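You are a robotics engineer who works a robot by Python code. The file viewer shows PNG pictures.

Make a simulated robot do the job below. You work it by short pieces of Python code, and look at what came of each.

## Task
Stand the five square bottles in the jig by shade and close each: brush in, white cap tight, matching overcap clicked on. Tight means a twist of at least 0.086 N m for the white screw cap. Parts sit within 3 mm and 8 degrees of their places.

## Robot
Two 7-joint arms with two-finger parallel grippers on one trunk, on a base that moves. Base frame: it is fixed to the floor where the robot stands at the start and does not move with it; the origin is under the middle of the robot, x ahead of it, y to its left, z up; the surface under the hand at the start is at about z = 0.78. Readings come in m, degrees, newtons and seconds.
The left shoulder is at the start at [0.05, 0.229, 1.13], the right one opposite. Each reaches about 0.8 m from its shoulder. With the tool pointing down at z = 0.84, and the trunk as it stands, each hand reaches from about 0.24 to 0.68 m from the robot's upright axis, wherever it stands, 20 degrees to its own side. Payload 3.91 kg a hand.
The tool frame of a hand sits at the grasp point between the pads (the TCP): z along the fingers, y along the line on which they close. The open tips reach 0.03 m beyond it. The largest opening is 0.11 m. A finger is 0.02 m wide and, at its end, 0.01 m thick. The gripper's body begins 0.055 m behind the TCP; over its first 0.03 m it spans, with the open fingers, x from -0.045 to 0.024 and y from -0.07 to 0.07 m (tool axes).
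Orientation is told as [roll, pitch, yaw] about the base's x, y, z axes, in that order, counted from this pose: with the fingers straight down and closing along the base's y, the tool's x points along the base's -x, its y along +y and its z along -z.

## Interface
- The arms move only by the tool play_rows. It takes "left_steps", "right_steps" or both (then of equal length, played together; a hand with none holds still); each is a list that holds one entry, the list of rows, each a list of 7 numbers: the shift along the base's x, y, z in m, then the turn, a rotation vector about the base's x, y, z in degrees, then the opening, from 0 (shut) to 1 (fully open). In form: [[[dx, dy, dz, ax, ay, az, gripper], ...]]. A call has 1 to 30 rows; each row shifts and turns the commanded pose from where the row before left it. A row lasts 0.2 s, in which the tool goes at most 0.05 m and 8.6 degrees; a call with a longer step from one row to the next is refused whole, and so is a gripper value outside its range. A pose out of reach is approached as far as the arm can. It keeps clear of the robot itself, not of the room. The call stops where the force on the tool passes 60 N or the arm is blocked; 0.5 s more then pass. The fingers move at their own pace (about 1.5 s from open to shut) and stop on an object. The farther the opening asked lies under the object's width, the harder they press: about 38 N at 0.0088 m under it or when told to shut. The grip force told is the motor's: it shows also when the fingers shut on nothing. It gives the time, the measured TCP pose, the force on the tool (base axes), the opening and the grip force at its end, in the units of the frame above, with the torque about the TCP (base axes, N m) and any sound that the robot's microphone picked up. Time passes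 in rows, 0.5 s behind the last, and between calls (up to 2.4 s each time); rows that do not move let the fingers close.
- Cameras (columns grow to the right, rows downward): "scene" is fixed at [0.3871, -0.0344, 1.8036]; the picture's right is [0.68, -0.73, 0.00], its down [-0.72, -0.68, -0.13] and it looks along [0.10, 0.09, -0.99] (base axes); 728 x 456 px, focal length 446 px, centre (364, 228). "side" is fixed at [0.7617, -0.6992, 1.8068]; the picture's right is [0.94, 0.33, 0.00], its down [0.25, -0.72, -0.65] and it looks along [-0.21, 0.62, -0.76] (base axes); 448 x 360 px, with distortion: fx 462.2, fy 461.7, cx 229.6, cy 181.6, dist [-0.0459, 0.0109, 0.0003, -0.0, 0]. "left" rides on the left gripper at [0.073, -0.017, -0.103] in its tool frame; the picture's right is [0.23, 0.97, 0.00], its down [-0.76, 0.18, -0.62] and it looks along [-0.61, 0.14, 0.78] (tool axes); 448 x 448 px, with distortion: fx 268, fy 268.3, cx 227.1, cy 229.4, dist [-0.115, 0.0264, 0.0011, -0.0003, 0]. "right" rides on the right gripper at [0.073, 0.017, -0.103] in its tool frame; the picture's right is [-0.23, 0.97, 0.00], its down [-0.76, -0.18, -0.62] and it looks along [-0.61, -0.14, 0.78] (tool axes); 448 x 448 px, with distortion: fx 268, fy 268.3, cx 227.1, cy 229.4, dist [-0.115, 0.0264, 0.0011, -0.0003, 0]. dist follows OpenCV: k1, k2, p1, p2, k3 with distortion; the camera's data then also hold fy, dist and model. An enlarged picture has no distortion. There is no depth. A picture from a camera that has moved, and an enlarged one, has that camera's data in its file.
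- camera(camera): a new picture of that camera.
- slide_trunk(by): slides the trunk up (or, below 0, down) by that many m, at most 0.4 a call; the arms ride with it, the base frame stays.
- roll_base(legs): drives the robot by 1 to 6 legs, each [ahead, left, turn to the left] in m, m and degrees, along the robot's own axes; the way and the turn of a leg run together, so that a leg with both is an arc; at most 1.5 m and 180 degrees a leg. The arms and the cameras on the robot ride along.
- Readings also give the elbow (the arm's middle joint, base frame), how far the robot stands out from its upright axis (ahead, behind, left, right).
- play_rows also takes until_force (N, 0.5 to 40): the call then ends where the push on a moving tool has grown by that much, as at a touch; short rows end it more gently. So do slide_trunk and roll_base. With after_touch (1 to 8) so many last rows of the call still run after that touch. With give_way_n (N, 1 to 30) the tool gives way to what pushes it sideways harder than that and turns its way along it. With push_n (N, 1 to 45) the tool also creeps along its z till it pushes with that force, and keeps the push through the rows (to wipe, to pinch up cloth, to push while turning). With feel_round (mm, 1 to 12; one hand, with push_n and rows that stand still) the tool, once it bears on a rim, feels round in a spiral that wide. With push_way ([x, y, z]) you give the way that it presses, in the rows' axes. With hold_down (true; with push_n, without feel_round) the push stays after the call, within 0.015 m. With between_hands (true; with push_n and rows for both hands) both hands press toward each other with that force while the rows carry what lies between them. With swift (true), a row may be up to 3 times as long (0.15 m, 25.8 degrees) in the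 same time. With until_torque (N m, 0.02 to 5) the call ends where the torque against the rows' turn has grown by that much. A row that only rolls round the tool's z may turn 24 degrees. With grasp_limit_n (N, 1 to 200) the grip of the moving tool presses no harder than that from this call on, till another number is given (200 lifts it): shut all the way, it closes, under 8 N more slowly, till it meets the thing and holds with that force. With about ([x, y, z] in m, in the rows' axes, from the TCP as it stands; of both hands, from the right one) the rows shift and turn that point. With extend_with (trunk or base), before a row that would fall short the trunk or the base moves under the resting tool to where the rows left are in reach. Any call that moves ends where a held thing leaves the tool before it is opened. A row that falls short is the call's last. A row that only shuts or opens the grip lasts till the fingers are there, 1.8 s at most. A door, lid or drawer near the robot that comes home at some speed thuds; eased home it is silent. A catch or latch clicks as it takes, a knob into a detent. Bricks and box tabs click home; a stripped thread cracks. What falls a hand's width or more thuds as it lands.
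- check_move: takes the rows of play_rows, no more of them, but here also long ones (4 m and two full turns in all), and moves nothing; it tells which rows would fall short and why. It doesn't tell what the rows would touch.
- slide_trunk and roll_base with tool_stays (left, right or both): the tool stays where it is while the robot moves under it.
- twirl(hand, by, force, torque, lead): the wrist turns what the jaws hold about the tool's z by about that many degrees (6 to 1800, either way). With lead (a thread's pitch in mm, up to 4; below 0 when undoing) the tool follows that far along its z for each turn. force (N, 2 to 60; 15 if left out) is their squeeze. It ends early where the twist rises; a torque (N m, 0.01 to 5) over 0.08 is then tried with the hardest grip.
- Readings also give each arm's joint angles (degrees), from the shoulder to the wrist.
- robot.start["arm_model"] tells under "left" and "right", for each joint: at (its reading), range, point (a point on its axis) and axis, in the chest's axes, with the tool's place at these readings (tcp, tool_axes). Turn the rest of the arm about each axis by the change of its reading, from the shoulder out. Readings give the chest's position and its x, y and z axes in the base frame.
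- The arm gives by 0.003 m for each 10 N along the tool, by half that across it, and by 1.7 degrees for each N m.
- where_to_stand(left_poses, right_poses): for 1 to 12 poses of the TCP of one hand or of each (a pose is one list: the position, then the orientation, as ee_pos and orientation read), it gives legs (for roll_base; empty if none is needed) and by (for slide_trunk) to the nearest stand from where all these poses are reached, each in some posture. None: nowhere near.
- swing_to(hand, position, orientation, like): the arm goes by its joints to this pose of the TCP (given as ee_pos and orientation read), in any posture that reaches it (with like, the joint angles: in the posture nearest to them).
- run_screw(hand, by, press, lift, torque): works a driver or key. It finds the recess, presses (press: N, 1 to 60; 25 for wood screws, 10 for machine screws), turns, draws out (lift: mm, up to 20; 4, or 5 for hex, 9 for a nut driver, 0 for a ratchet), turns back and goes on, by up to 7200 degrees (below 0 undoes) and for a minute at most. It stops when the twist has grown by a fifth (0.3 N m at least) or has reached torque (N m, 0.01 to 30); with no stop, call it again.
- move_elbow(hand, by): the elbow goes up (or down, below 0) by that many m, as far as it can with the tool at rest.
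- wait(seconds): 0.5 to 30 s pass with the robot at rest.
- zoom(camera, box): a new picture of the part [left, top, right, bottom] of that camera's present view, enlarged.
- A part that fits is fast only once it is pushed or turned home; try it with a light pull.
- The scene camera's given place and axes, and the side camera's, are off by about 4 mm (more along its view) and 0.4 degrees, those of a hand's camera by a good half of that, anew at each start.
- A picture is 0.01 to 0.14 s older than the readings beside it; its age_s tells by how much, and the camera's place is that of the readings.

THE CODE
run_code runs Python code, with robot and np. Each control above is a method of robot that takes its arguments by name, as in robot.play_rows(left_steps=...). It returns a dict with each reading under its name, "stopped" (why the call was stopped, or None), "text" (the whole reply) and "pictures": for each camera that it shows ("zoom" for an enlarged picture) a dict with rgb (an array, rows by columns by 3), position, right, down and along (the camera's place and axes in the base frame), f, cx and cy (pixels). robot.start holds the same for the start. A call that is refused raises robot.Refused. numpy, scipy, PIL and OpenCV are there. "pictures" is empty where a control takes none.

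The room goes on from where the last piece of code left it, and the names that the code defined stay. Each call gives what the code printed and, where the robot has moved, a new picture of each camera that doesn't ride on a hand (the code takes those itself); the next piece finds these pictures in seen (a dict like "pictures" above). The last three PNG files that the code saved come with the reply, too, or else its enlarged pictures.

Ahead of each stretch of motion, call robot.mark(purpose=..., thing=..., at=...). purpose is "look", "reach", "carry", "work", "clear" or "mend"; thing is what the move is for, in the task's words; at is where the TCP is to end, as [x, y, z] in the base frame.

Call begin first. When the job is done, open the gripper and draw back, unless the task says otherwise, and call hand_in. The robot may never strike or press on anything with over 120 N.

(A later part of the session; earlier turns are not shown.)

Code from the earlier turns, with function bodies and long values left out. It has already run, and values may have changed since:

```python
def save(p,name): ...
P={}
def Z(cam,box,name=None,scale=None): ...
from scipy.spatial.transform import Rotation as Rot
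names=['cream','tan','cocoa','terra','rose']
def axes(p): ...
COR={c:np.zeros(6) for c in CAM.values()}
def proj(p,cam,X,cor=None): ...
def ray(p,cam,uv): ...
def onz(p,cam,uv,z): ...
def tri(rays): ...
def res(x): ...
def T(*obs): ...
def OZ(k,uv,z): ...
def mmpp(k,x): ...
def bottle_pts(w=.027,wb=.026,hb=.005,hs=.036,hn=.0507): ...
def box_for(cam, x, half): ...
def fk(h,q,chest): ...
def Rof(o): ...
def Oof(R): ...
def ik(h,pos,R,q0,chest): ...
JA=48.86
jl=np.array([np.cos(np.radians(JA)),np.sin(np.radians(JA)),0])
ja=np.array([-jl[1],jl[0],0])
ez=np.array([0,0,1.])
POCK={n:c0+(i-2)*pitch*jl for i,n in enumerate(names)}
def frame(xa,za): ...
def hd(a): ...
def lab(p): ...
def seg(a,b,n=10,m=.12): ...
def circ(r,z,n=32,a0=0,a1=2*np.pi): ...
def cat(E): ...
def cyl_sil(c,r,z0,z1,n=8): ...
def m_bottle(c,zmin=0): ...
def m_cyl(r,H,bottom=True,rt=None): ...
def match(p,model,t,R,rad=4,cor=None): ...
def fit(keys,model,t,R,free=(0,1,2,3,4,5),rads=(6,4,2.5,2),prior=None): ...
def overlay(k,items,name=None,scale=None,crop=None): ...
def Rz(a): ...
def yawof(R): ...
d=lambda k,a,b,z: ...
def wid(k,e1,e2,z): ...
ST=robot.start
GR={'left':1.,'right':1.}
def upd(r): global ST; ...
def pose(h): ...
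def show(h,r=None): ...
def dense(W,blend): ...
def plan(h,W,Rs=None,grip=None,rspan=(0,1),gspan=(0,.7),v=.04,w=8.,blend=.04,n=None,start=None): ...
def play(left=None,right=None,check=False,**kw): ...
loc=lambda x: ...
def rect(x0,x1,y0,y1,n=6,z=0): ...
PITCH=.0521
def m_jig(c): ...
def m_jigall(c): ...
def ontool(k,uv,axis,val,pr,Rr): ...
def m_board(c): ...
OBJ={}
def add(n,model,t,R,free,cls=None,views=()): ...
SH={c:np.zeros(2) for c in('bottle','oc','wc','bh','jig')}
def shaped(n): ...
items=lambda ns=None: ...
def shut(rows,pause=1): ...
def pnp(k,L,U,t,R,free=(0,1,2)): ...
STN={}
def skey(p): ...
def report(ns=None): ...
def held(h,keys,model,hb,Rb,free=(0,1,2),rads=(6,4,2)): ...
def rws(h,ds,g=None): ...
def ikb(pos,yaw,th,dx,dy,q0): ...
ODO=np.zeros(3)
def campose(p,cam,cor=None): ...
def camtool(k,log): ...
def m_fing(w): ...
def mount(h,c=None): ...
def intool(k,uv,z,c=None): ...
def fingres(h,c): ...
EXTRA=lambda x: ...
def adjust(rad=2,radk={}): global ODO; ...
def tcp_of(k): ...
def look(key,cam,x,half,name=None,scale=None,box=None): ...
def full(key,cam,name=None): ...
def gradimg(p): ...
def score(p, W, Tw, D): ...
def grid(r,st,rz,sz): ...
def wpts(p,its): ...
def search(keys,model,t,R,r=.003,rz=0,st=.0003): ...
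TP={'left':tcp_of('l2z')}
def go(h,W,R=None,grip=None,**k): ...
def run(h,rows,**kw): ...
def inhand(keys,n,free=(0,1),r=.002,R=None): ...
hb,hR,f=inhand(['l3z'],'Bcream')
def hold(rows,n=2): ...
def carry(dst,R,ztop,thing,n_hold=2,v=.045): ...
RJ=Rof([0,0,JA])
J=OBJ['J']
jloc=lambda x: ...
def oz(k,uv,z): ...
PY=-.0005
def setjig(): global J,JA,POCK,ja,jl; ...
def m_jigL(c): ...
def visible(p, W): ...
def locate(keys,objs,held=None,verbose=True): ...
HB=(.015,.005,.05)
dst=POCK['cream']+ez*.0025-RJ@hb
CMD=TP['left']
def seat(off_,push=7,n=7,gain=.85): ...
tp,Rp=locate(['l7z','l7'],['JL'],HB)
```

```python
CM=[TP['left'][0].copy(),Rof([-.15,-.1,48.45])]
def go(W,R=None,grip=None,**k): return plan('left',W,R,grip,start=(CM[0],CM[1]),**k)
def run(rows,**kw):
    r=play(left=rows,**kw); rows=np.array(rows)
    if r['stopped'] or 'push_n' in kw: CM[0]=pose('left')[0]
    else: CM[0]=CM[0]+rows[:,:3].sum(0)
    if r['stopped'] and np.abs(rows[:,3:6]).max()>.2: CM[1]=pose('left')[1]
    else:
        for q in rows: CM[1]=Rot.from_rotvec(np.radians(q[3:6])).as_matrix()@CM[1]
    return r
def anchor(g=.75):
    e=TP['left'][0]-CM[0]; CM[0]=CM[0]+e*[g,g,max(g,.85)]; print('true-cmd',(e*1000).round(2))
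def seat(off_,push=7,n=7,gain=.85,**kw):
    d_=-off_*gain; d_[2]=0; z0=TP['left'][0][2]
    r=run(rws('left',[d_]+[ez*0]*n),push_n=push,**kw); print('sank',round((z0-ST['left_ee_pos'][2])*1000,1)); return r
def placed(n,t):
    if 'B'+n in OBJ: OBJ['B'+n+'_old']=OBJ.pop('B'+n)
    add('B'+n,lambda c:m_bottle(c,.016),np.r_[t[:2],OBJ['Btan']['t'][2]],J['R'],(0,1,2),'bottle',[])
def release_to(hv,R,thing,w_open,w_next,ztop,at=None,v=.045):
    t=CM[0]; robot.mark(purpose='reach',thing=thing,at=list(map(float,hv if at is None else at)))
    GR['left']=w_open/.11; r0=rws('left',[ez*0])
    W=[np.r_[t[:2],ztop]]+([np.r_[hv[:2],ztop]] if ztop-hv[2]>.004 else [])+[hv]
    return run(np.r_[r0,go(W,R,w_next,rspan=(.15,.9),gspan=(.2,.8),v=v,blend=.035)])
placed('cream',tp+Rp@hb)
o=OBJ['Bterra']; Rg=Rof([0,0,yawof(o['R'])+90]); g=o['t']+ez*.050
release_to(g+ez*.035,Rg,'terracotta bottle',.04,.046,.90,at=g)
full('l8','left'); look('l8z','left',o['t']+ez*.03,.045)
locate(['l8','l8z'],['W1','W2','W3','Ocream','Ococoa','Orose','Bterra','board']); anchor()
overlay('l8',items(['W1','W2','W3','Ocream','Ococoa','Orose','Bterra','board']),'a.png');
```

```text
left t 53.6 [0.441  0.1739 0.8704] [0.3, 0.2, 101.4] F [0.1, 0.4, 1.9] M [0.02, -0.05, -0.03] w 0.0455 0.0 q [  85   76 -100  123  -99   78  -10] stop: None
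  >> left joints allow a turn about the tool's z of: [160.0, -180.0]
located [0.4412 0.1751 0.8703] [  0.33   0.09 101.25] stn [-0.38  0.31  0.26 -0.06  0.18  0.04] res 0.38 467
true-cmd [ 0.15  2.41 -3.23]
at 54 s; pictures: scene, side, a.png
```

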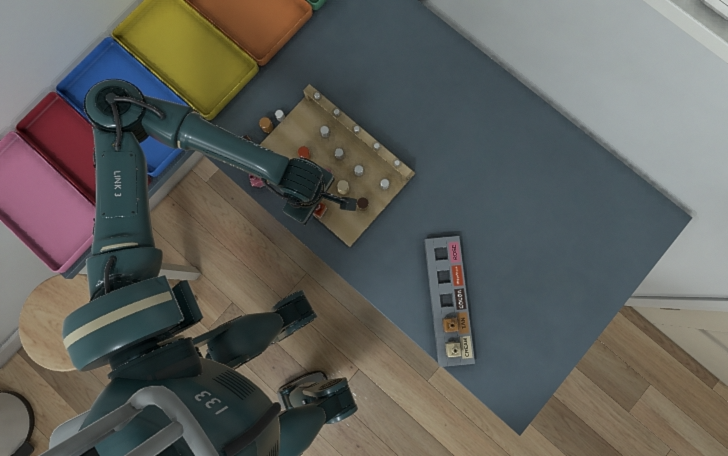

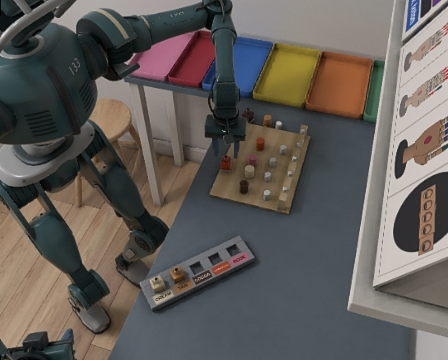

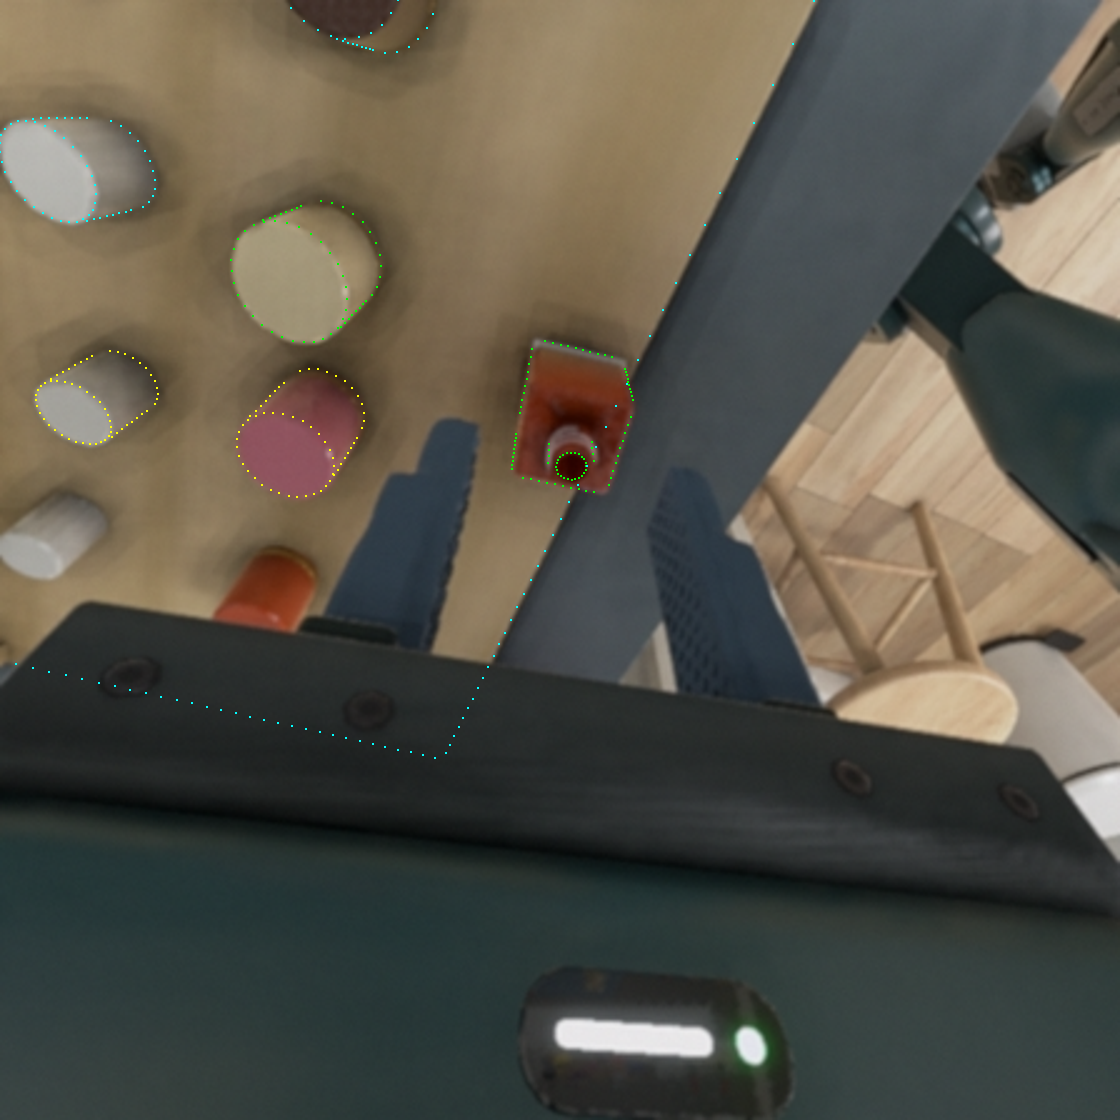

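```python
KN=[10]
def nk(): KN[0]+=1; return f'l{KN[0]}'
def snap(x,half,objs,held=None):
    k=nk(); full(k,'left'); look(k+'z','left',x,half); locate([k+'z',k],objs,held); return k
def grab_bottle(n,g,marks):
    global hb,hR
    run(shut(go([g+(CM[1]@[0,0,-.015]),g],None,.04,v=.015)),grasp_limit_n=25); assert .026<ST['left_gripper_width']<.029
    k=snap(OBJ['B'+n]['t']+ez*.025,.04,marks,HB); anchor(.5)
    hb,hR,f=inhand([k+'z'],'B'+n); return overlay(k+'z',[(shaped('B'+n),f[0],f[1])],'a.png',scale=1.5)
def carry(dst,R,ztop,thing,v=.045,at=None):
    t=CM[0]; robot.mark(purpose='carry',thing=thing,at=list(map(float,dst if at is None else at)))
    return run(go([np.r_[t[:2],ztop],np.r_[dst[:2],ztop],dst],R,rspan=(.12,.85),v=v,blend=.035))
def over_pocket(n):
    k=snap(POCK[n]+ez*.012,.05,['JL'],HB); tp,Rp=TP['left']; o=tp+Rp@hb-POCK[n]; print('bottle off',o@J['R']*1000)
    overlay(k+'z',items(['JL'])+[(shaped('B'+n),tp+Rp@hb,Rp@hR)],'b.png',scale=2); return o
grab_bottle('terra',g,['W1','W2','W3','Ocream','Ococoa','Orose','board'])
dst=POCK['terra']+ez*.005-RJ@hb; carry(dst,RJ,.905,'terracotta bottle',at=dst-ez*.019)
o=over_pocket('terra'); print((TP['left'][0]-CM[0])*1000)
```

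```text
left t 55.4 [0.4405 0.1715 0.8383] [0.1, 0.3, 101.4] F [0.3, -0.3, 0.0] M [-0.01, 0.0, -0.02] w 0.0275 17.5 q [  82   75 -101  122 -102   74   -9] stop: None
  >> left joints allow a turn about the tool's z of: [160.0, -180.0]
located [0.44   0.1719 0.838 ] [  0.05   0.28 101.36] stn [ 0.31 -0.37  0.47 -0.04  0.04  0.2 ] res 0.32 196
true-cmd [-1.04 -0.79 -0.44]
moved [-1.5385 -0.2854  0.    ] in tool [-0.8321  0.346  49.5519] 11.12 0.59
left t 58.2 [ 0.5245 -0.1425  0.8571] [-0.1, -0.1, 48.7] F [0.8, -0.1, -0.2] M [-0.03, 0.01, -0.03] w 0.0275 22.4 q [ 84  14 -95  68 -94  81 -56] stop: None
  >> left joints allow a turn about the tool's z of: [110.0, -230.0]
located [ 0.5234 -0.1411  0.8571] [-0.26  0.02 48.58] stn [ 1.04  0.15  0.88 -0.06  0.14  0.01] res 0.4 184
bottle off [-0.6718 -1.895   5.7953]
[ 0.8172 -1.598   0.7966]
at 58 s; pictures: scene, side, a.png, b.png
```

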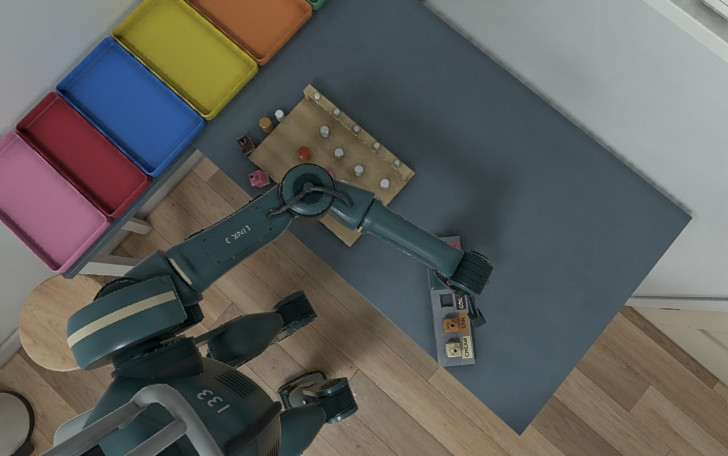

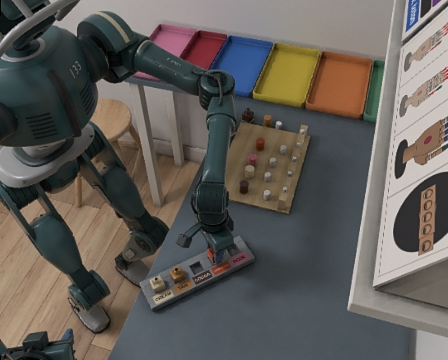

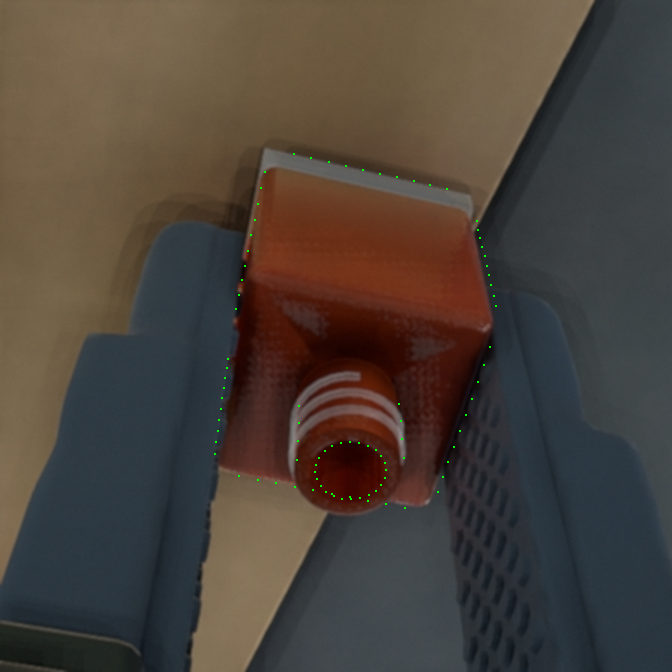

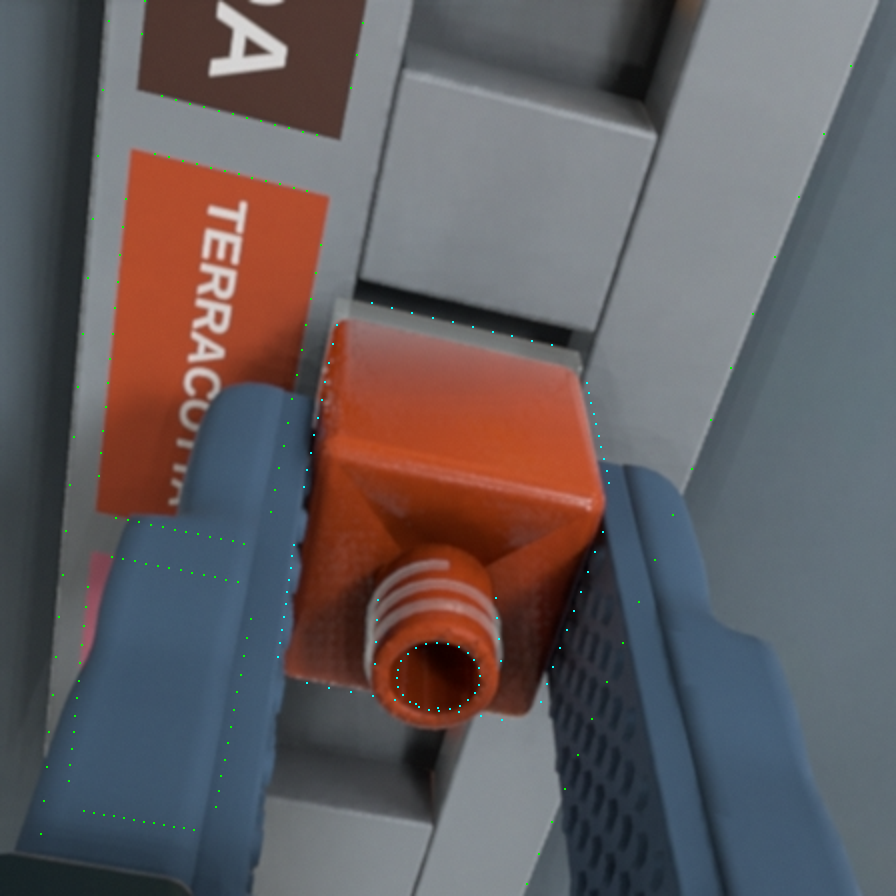

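```python
seat(o-ja*.0002,n=8,gain=.8); o=over_pocket('terra')
```

```text
left t 60.2 [ 0.5226 -0.1379  0.8375] [-0.1, -0.1, 48.7] F [0.1, 1.7, 8.2] M [0.11, 0.08, -0.03] w 0.0275 22.1 q [ 82  14 -96  68 -95  80 -56] stop: None
  >> left joints allow a turn about the tool's z of: [110.0, -230.0]
sank 19.6
located [ 0.5225 -0.1394  0.837 ] [-0.19 -0.01 48.65] stn [-0.73 -0.28 -0.14  0.08 -0.19 -0.14] res 0.45 176
bottle off [ -0.0177  -0.0109 -14.2593]
at 60 s; pictures: scene, side, b.png
```

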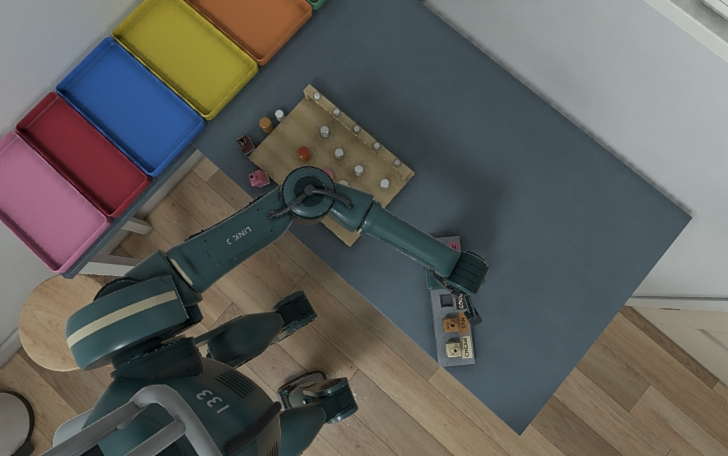

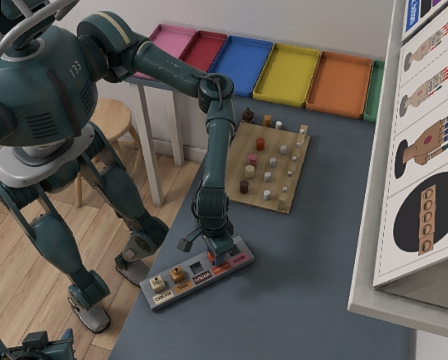

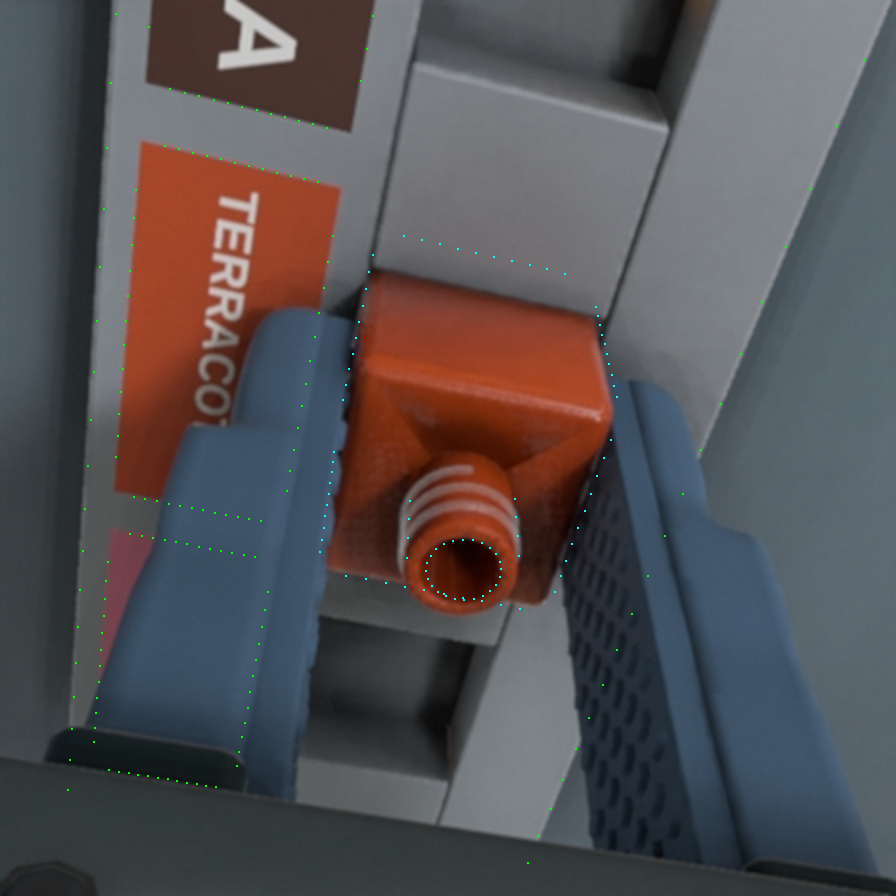

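```python
placed('terra',TP['left'][0]+TP['left'][1]@hb)
o=OBJ['Brose']; print(o['R']); ax=o['R'][:,2]; Rg=frame(-o['R'][:,1],-ax); print(Oof(Rg)); g=o['t']+ax*.050
CM[0][2]-=.002
t=CM[0]; print(play(go([np.r_[t[:2],.905],g+ax*.08,g+ax*.035],Rg,rspan=(.15,.9)),check=True))
robot.mark(purpose='reach',thing='rose bottle',at=g.tolist()); GR['left']=.04/.11
run(np.r_[rws('left',[ez*0]),go([np.r_[t[:2],.905],g+ax*.075,g+ax*.035],Rg,.048,rspan=(.15,.9),gspan=(.2,.8),v=.045,blend=.035)])
k=snap(o['t']+ax*.03,.045,['Oterra','Orose','W4','W3','board','Bcocoa','Otan']); anchor()
f=fit([k+'z','sA','cA','lD'],shaped('Brose'),search([k+'z'],shaped('Brose'),o['t'],o['R'],.001),o['R'],rads=(3,2,2)); print((f[0]-o['t'])*1000,f[1][:,2],yawof(f[1]),f[2])
overlay(k,items(['Oterra','Orose','W4','W3','board','Bcocoa','Otan','Brose']),'a.png',scale=2); overlay(k+'z',[(shaped('Brose'),f[0],f[1])],'b.png',scale=2);
```

```text
[[ 0.8181  0.4919 -0.2979]
 [-0.4622  0.8706  0.1683]
 [ 0.3422  0.0001  0.9396]]
[-20.0097  -0.0029  60.5339]
every row is in reach
left t 64.1 [0.3796 0.3299 0.8625] [-19.9, 0.3, 60.6] F [0.0, 0.9, 0.1] M [0.01, 0.01, 0.03] w 0.0483 0.1 q [  82  123 -106  135 -105   51  -85] stop: None
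  >> left joints allow a turn about the tool's z of: [90.0, -270.0]
located [0.3795 0.3296 0.8629] [-19.91   0.42  60.51] stn [-0.12  0.09  0.02 -0.1  -0.09  0.09] res 0.45 320
true-cmd [ 0.13 -2.15 -1.85]
[ 0.1039 -0.0514  0.3967] [-0.2978  0.1651  0.9403] -29.416986430473184 0.4165594326868923
at 64 s; pictures: scene, side, a.png, b.png
```

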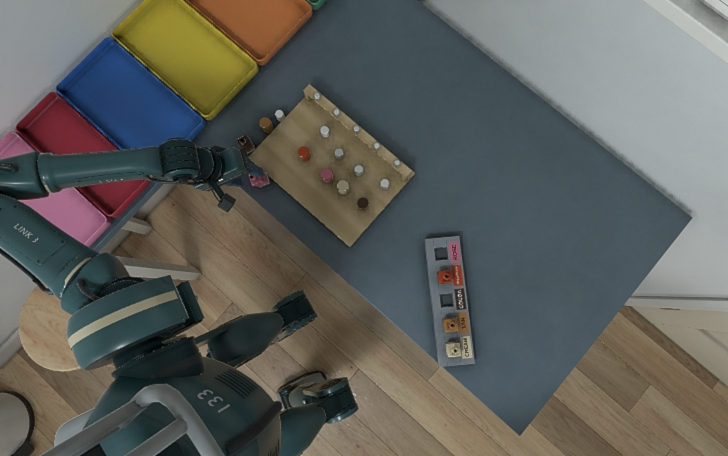

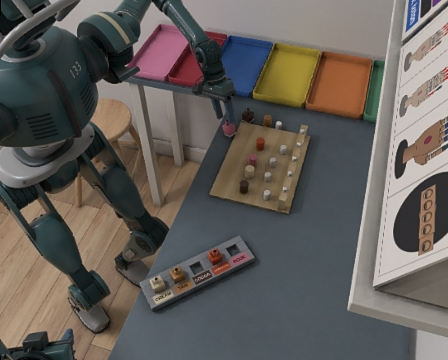

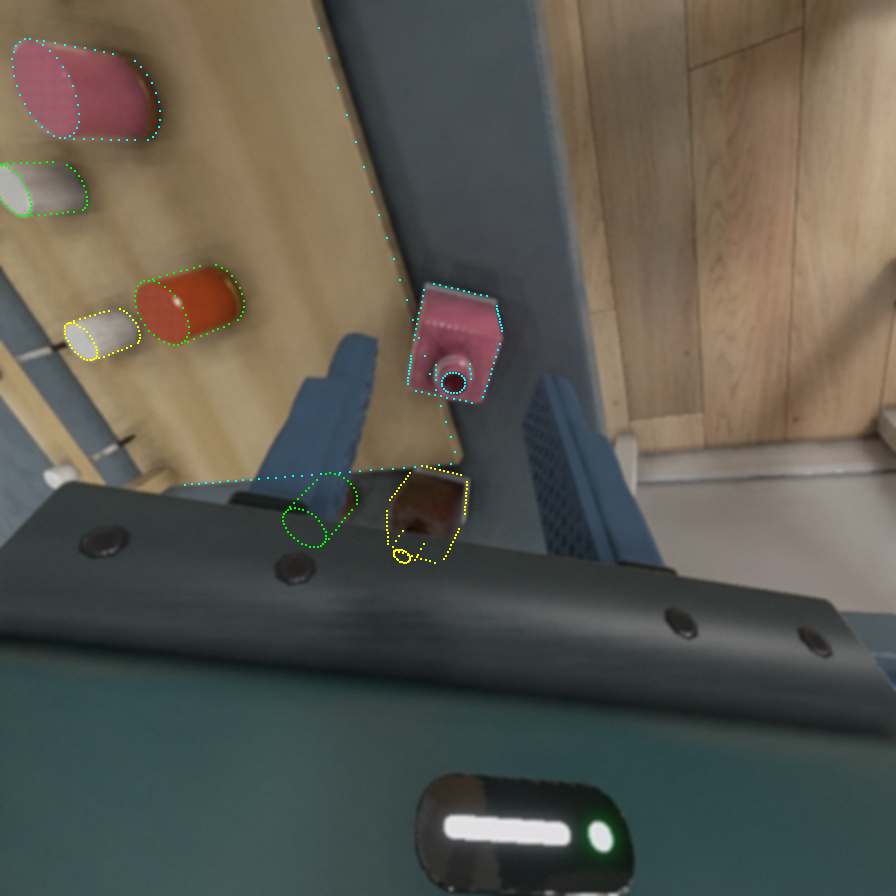

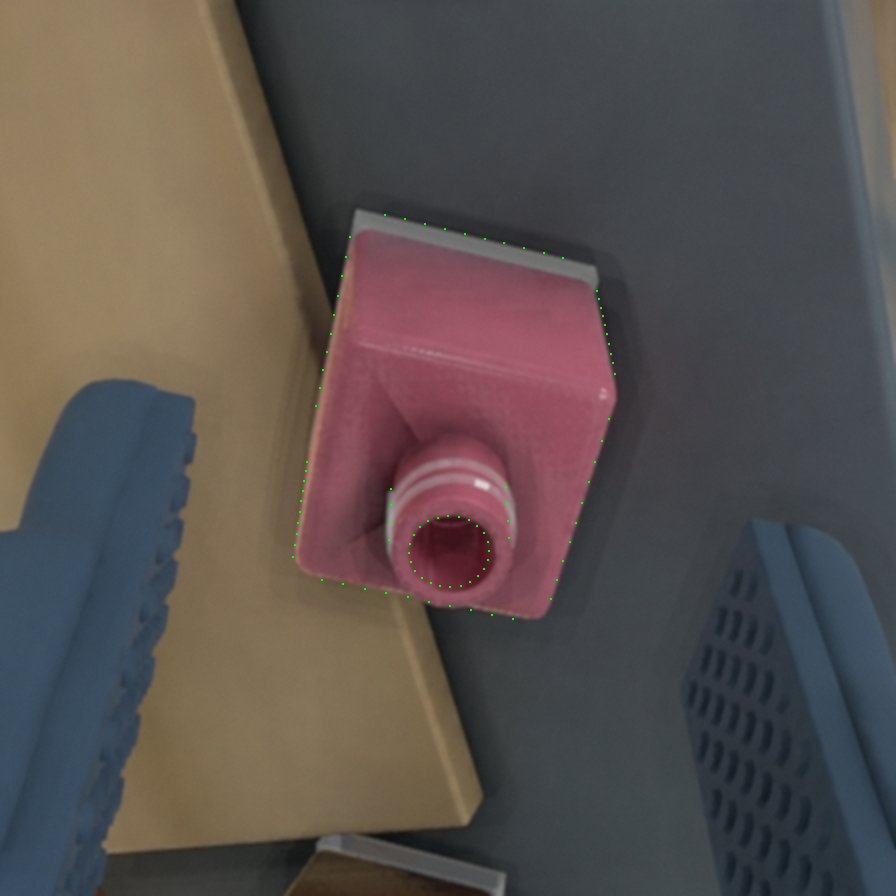

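```python
OBJ['Brose']['t'],OBJ['Brose']['R']=f[0],f[1]; g=f[0]+ax*.050
run(shut(go([g+ax*.015,g],None,.04,v=.015)),grasp_limit_n=25); assert .026<ST['left_gripper_width']<.029
k=snap(f[0]+ax*.025,.04,['Oterra','Orose','W4','W3','board'],HB); anchor(.5)
hb,hR,f=inhand([k+'z'],'Brose',free=(0,1,2)); overlay(k+'z',[(shaped('Brose'),f[0],f[1])],'a.png',scale=1.5); print(hR)
dst=POCK['rose']+ez*.005-RJ@hb; carry(dst,RJ,.915,'rose bottle',at=dst-ez*.019)
o=over_pocket('rose'); print((TP['left'][0]-CM[0])*1000)
```

```text
left t 66.3 [0.3895 0.325  0.832 ] [-19.9, 0.1, 60.6] F [-0.3, -0.1, 0.0] M [0.02, -0.04, -0.01] w 0.027 21.4 q [  81  118 -112  132 -112   46  -80] stop: None
  >> left joints allow a turn about the tool's z of: [100.0, -270.0]
located [0.3898 0.3257 0.8315] [-19.87   0.01  60.57] stn [ 0.14  0.41  0.41 -0.06  0.2  -0.27] res 0.41 169
true-cmd [-0.11 -0.11 -0.7 ]
moved [ 0.2999  0.4783 -0.9071] in tool [-0.7122 -0.1176 50.2207] -29.42 0.47
[[-0.0001 -1.      0.0026]
 [-1.      0.0001  0.0006]
 [-0.0006 -0.0026 -1.    ]]
left t 69.8 [ 0.556  -0.0987  0.8581] [-0.2, 0.1, 48.7] F [-0.1, -0.3, -0.8] M [0.01, 0.04, -0.03] w 0.0268 21.8 q [ 83  20 -94  69 -94  82 -61] stop: None
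  >> left joints allow a turn about the tool's z of: [110.0, -230.0]
located [ 0.5561 -0.0986  0.857 ] [-0.21  0.08 48.69] stn [-0.5  -0.8   0.53  0.12 -0.11 -0.11] res 0.23 185
bottle off [0.6899 1.3329 5.0495]
[-0.6322  1.5683  0.0496]
at 70 s; pictures: scene, side, a.png, b.png
```

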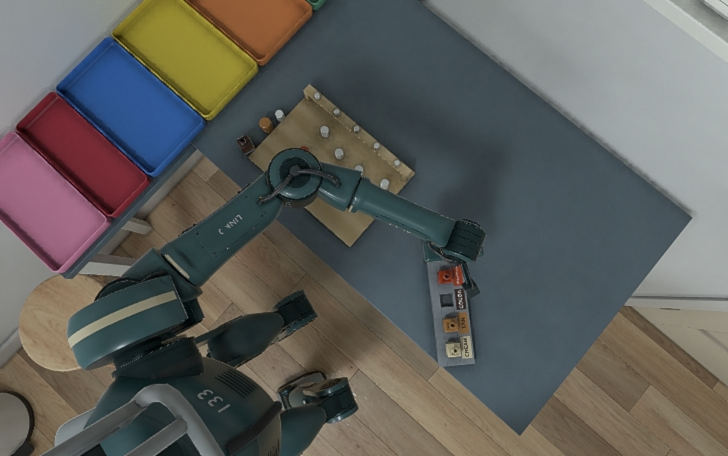

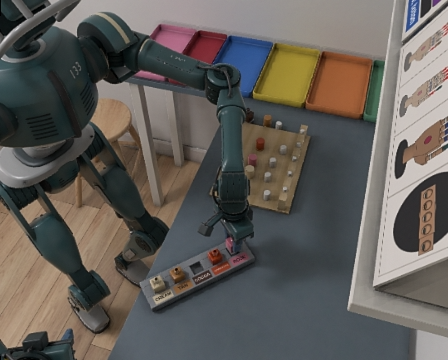

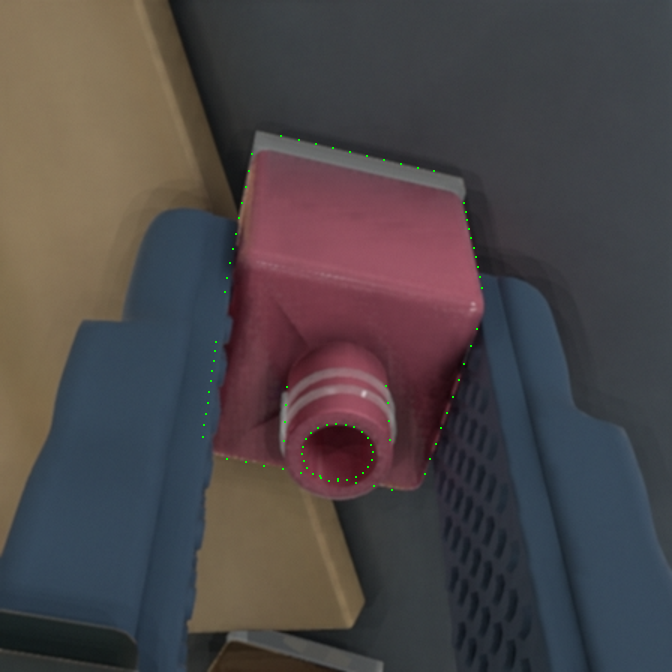

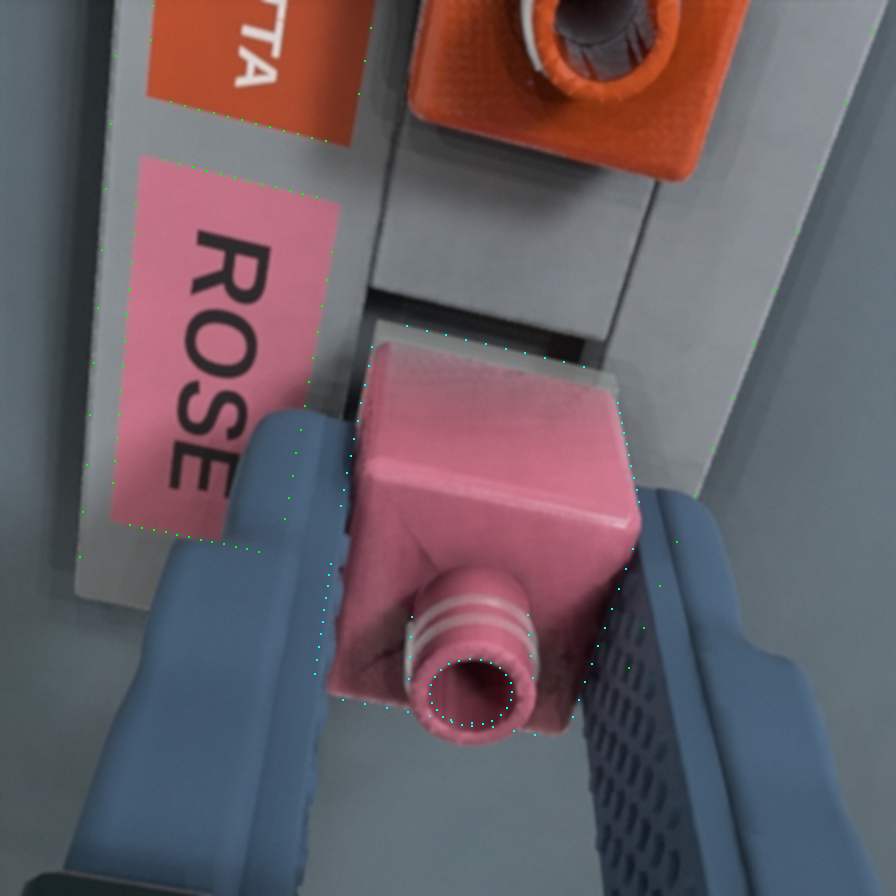

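```python
seat(o,n=8,gain=.85); o=over_pocket('rose')
assert o[2]<-.0132
placed('rose',TP['left'][0]+TP['left'][1]@hb); CM[0]=TP['left'][0]-ez*.0025
ob=OBJ['Bcocoa']; Rg=Rof([0,0,yawof(ob['R'])+90]); g=ob['t']+ez*.050
release_to(g+ez*.035,Rg,'cocoa bottle',.04,.046,.905,at=g)
k=snap(ob['t']+ez*.03,.045,['Oterra','W4','W5','board','Otan']); anchor()
f=fit([k+'z','sA','cA','lD'],shaped('Bcocoa'),search([k+'z'],shaped('Bcocoa'),ob['t'],ob['R'],.001),ob['R'],(0,1,2,5),rads=(4,3,2,2)); print((f[0]-ob['t'])*1000,yawof(f[1]),f[2])
overlay(k,items(['Oterra','Orose','W4','W5','board','Bcocoa','Otan']),'a.png',scale=2); overlay(k+'z',[(shaped('Bcocoa'),f[0],f[1])],'c.png',scale=2);
```

```text
left t 71.7 [ 0.5575 -0.0998  0.8396] [-0.2, 0.0, 48.8] F [-0.7, 1.3, 8.3] M [0.13, 0.06, 0.04] w 0.0268 21.6 q [ 81  19 -95  67 -95  80 -62] stop: None
  >> left joints allow a turn about the tool's z of: [110.0, -230.0]
sank 17.4
located [ 0.5568 -0.0995  0.838 ] [-0.19 -0.02 48.71] stn [-0.13 -0.97  0.8   0.13  0.06 -0.08] res 0.22 176
bottle off [  0.474    0.2095 -13.9533]
left t 75.7 [0.433  0.4032 0.8635] [0.1, 0.1, 72.2] F [0.0, -0.2, 0.6] M [0.0, 0.01, -0.01] w 0.0462 0.1 q [ 83 108 -99 111 -94  75 -83] stop: None
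  >> left joints allow a turn about the tool's z of: [90.0, -250.0]
located [0.4345 0.4044 0.8647] [-0.06  0.2  72.17] stn [-0.9   1.56 -0.37 -0.32 -0.34  0.03] res 0.24 166
true-cmd [-1.14  2.32 -1.52]
[ 0.036   0.2744 -0.9426] -17.723700892013046 0.7748819550248068
at 76 s; pictures: scene, side, b.png, a.png, c.png
```

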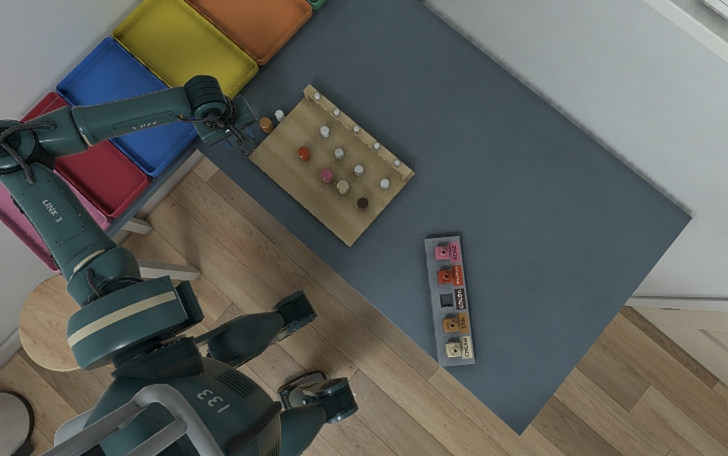

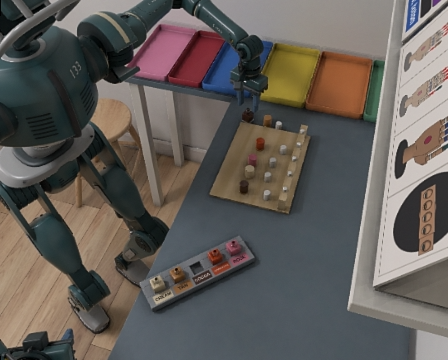

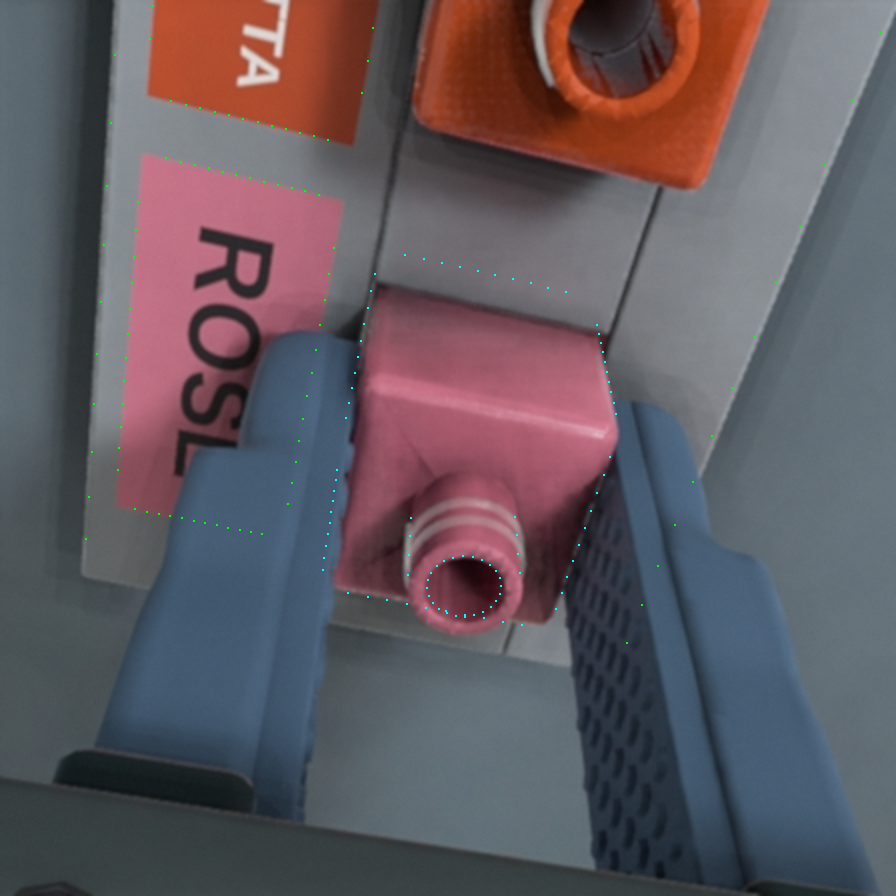

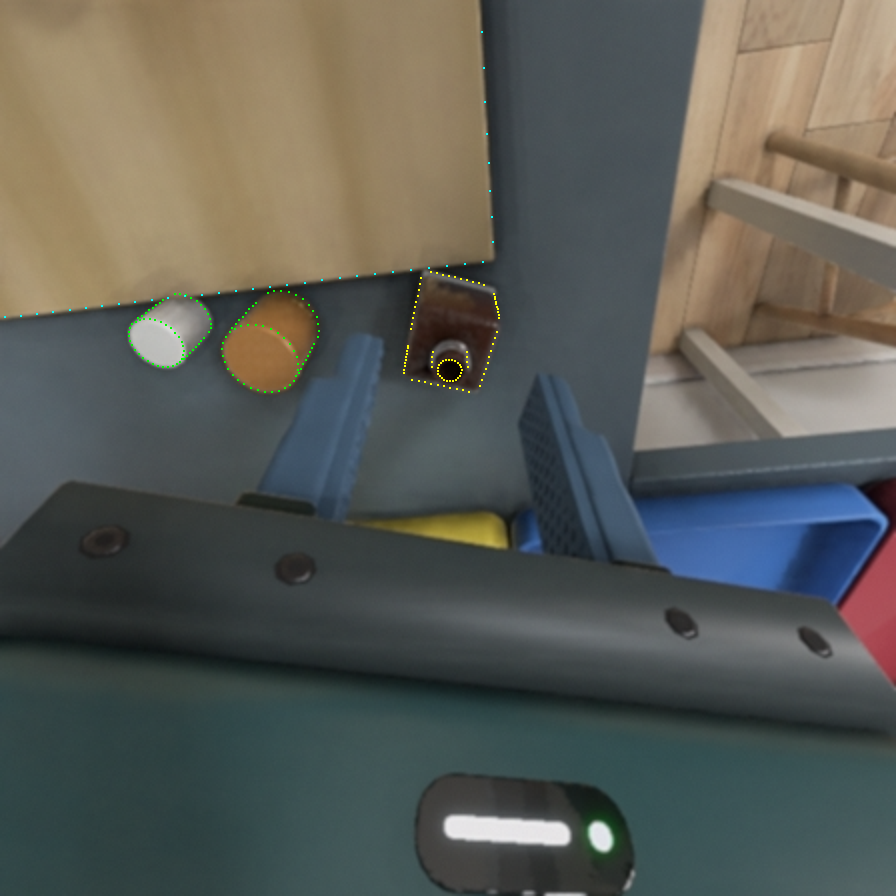

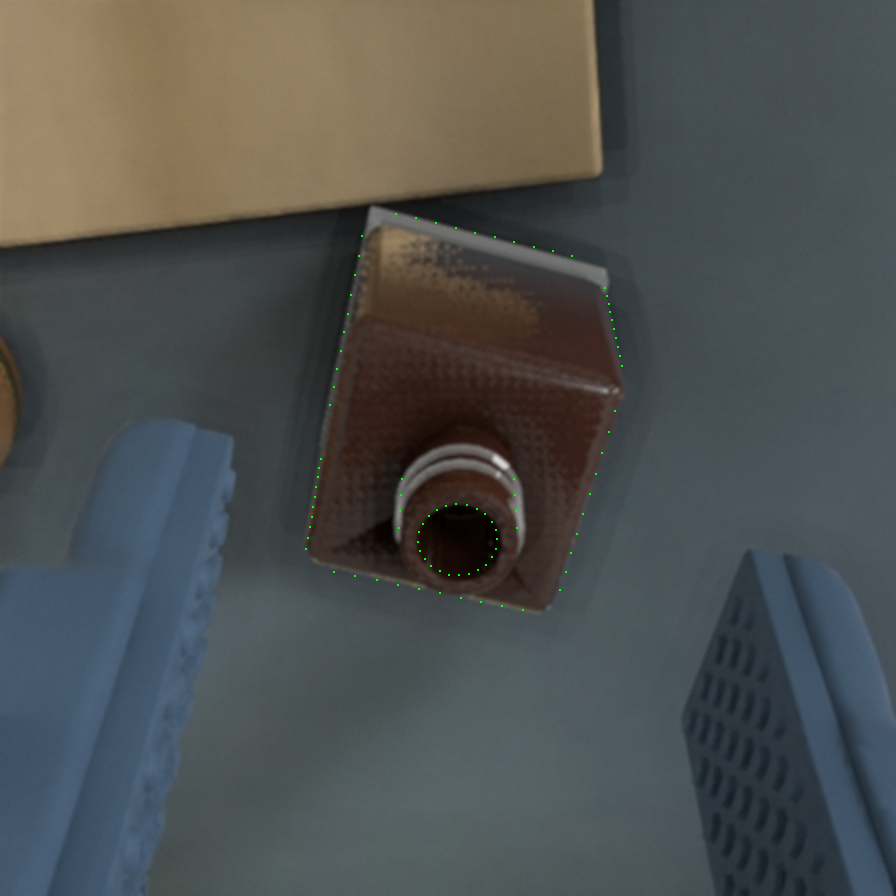

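```python
OBJ['Bcocoa']['t'],OBJ['Bcocoa']['R']=f[0]+ez*.0003,f[1]; g=OBJ['Bcocoa']['t']+ez*.050+[0,.0003,0]
grab_bottle('cocoa',g,['W5','board','Otan'])
dst=POCK['cocoa']+ez*.005-RJ@hb; carry(dst,RJ,.915,'cocoa bottle',at=dst-ez*.019)
o=over_pocket('cocoa'); print((TP['left'][0]-CM[0])*1000)
```

```text
left t 77.8 [0.4365 0.4004 0.8306] [0.0, 0.1, 72.2] F [0.9, 0.0, -1.2] M [-0.03, 0.02, -0.01] w 0.0274 22.1 q [  81  105 -104  109  -95   68  -82] stop: None
  >> left joints allow a turn about the tool's z of: [90.0, -250.0]
located [0.436  0.4008 0.8301] [ 0.03  0.15 72.06] stn [-0.11 -0.18 -0.18  0.07  0.01 -0.08] res 0.2 160
true-cmd [ 0.33 -1.89 -0.5 ]
moved [ 1.0042 -0.0884  0.    ] in tool [-1.7694 -0.2079 49.4934] -17.72 0.88
left t 81.9 [ 0.4868 -0.1809  0.8561] [0.0, 0.1, 48.7] F [-0.7, -0.4, -0.2] M [0.01, 0.02, -0.02] w 0.0275 21.7 q [ 82   8 -94  68 -95  83 -50] stop: None
  >> left joints allow a turn about the tool's z of: [120.0, -220.0]
located [ 0.4877 -0.1799  0.8547] [ 0.03  0.03 48.66] stn [-0.34  0.02  0.39  0.02 -0.17 -0.07] res 0.49 192
bottle off [-0.3731 -1.117   3.4521]
[ 0.6305 -1.0197 -1.5468]
at 82 s; pictures: scene, side, a.png, b.png
```

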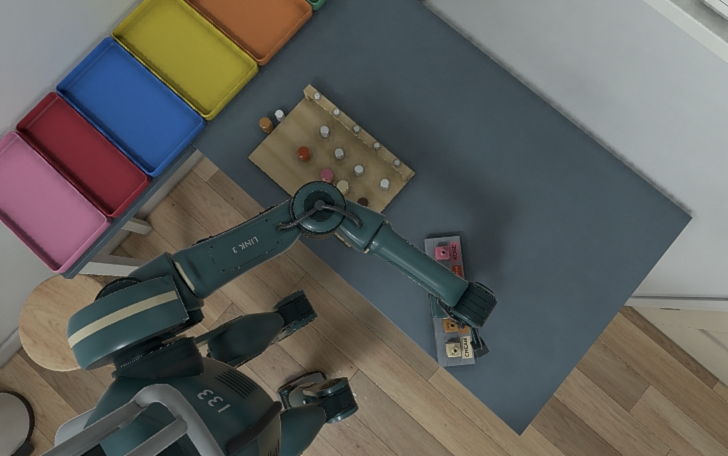

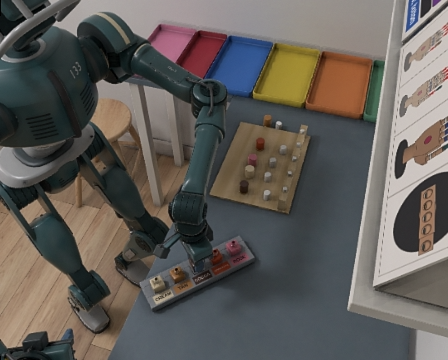

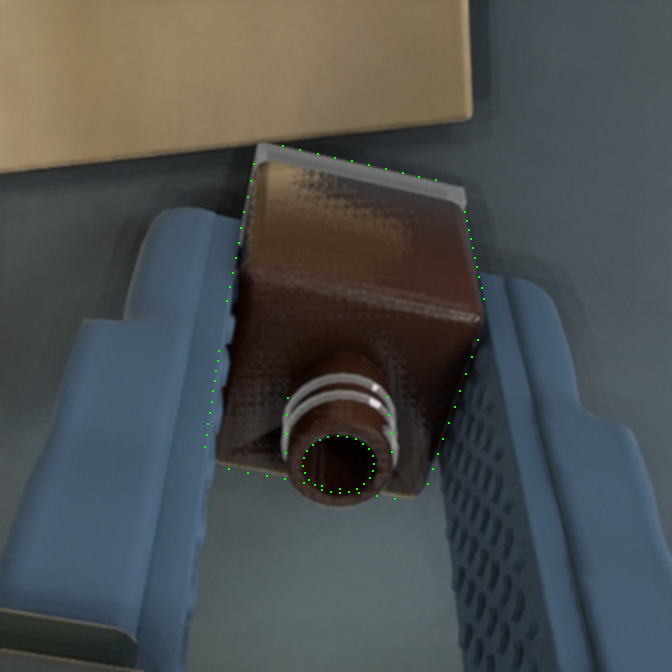

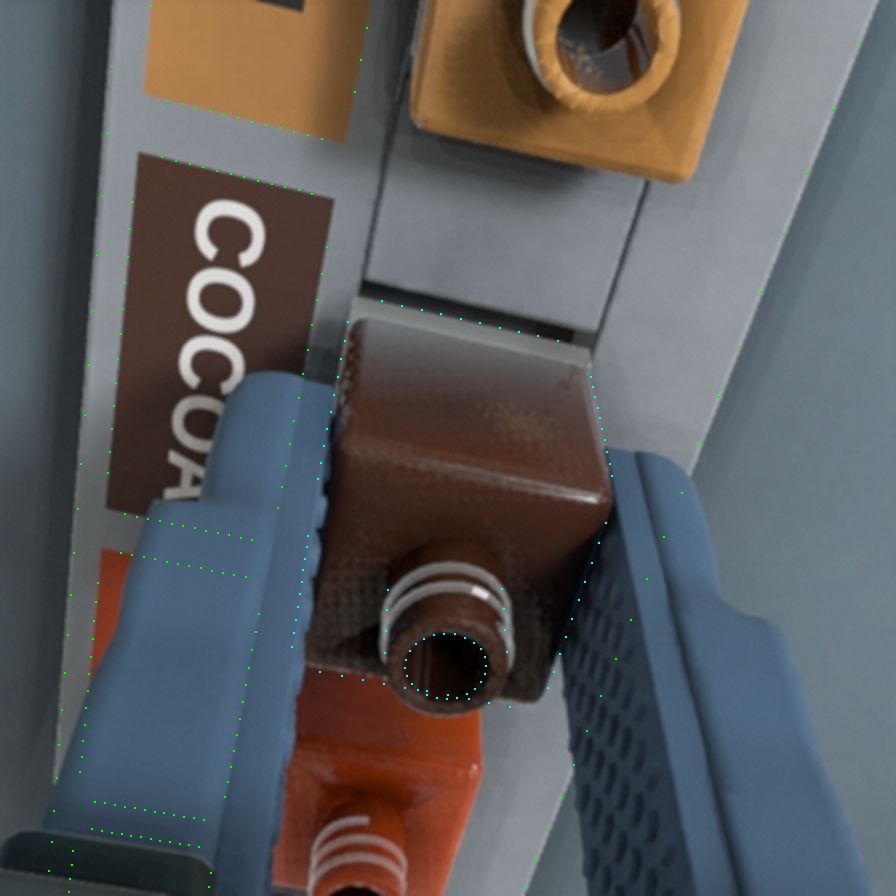

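```python
seat(o,n=8,gain=.85); o=over_pocket('cocoa')
assert o[2]<-.0132
placed('cocoa',TP['left'][0]+TP['left'][1]@hb); CM[0]=TP['left'][0]-ez*.0025
ob=OBJ['H1']; g=ob['t']+ez*.0315; print(ob['t'])
release_to(g+ez*.022,RJ,'brush',.04,.028,.90,at=g)
k=snap(ob['t']-ez*.005,.04,['W1','W2','H1','H2','Ococoa','board']); anchor()
overlay(k,items(['W1','W2','H1','H2','Ococoa','board']),'a.png',scale=2); overlay(k+'z',items(['H1']),'b.png');
look('s12','side',POCK['cocoa']+ez*.02,.115,'c.png'); look('c12','scene',POCK['cocoa']+ez*.02,.13);
```

```text
left t 83.8 [ 0.4881 -0.1788  0.8386] [-0.1, 0.0, 48.8] F [-0.6, 0.7, 6.1] M [0.01, 0.04, 0.0] w 0.0275 21.5 q [ 81   8 -94  67 -96  81 -50] stop: None
  >> left joints allow a turn about the tool's z of: [120.0, -220.0]
sank 16.1
located [ 0.4875 -0.1786  0.8373] [ 0.03  0.07 48.56] stn [ 0.66 -0.64  0.01  0.14  0.08 -0.08] res 0.45 174
bottle off [  0.3714  -0.1042 -13.9158]
[0.6343 0.1089 0.8323]
left t 87.1 [0.635  0.1107 0.8847] [0.0, 0.4, 48.6] F [0.0, -0.2, -0.2] M [-0.02, 0.02, 0.01] w 0.0281 0.0 q [ 84  46 -90  72 -92  84 -85] stop: None
  >> left joints allow a turn about the tool's z of: [80.0, -250.0]
located [0.6333 0.1111 0.8838] [-0.08  0.28 48.53] stn [ 0.35 -1.33 -0.21  0.42  0.06 -0.39] res 0.34 331
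true-cmd [-1.    2.25 -1.99]
at 87 s; pictures: scene, side, a.png, b.png, c.png
```

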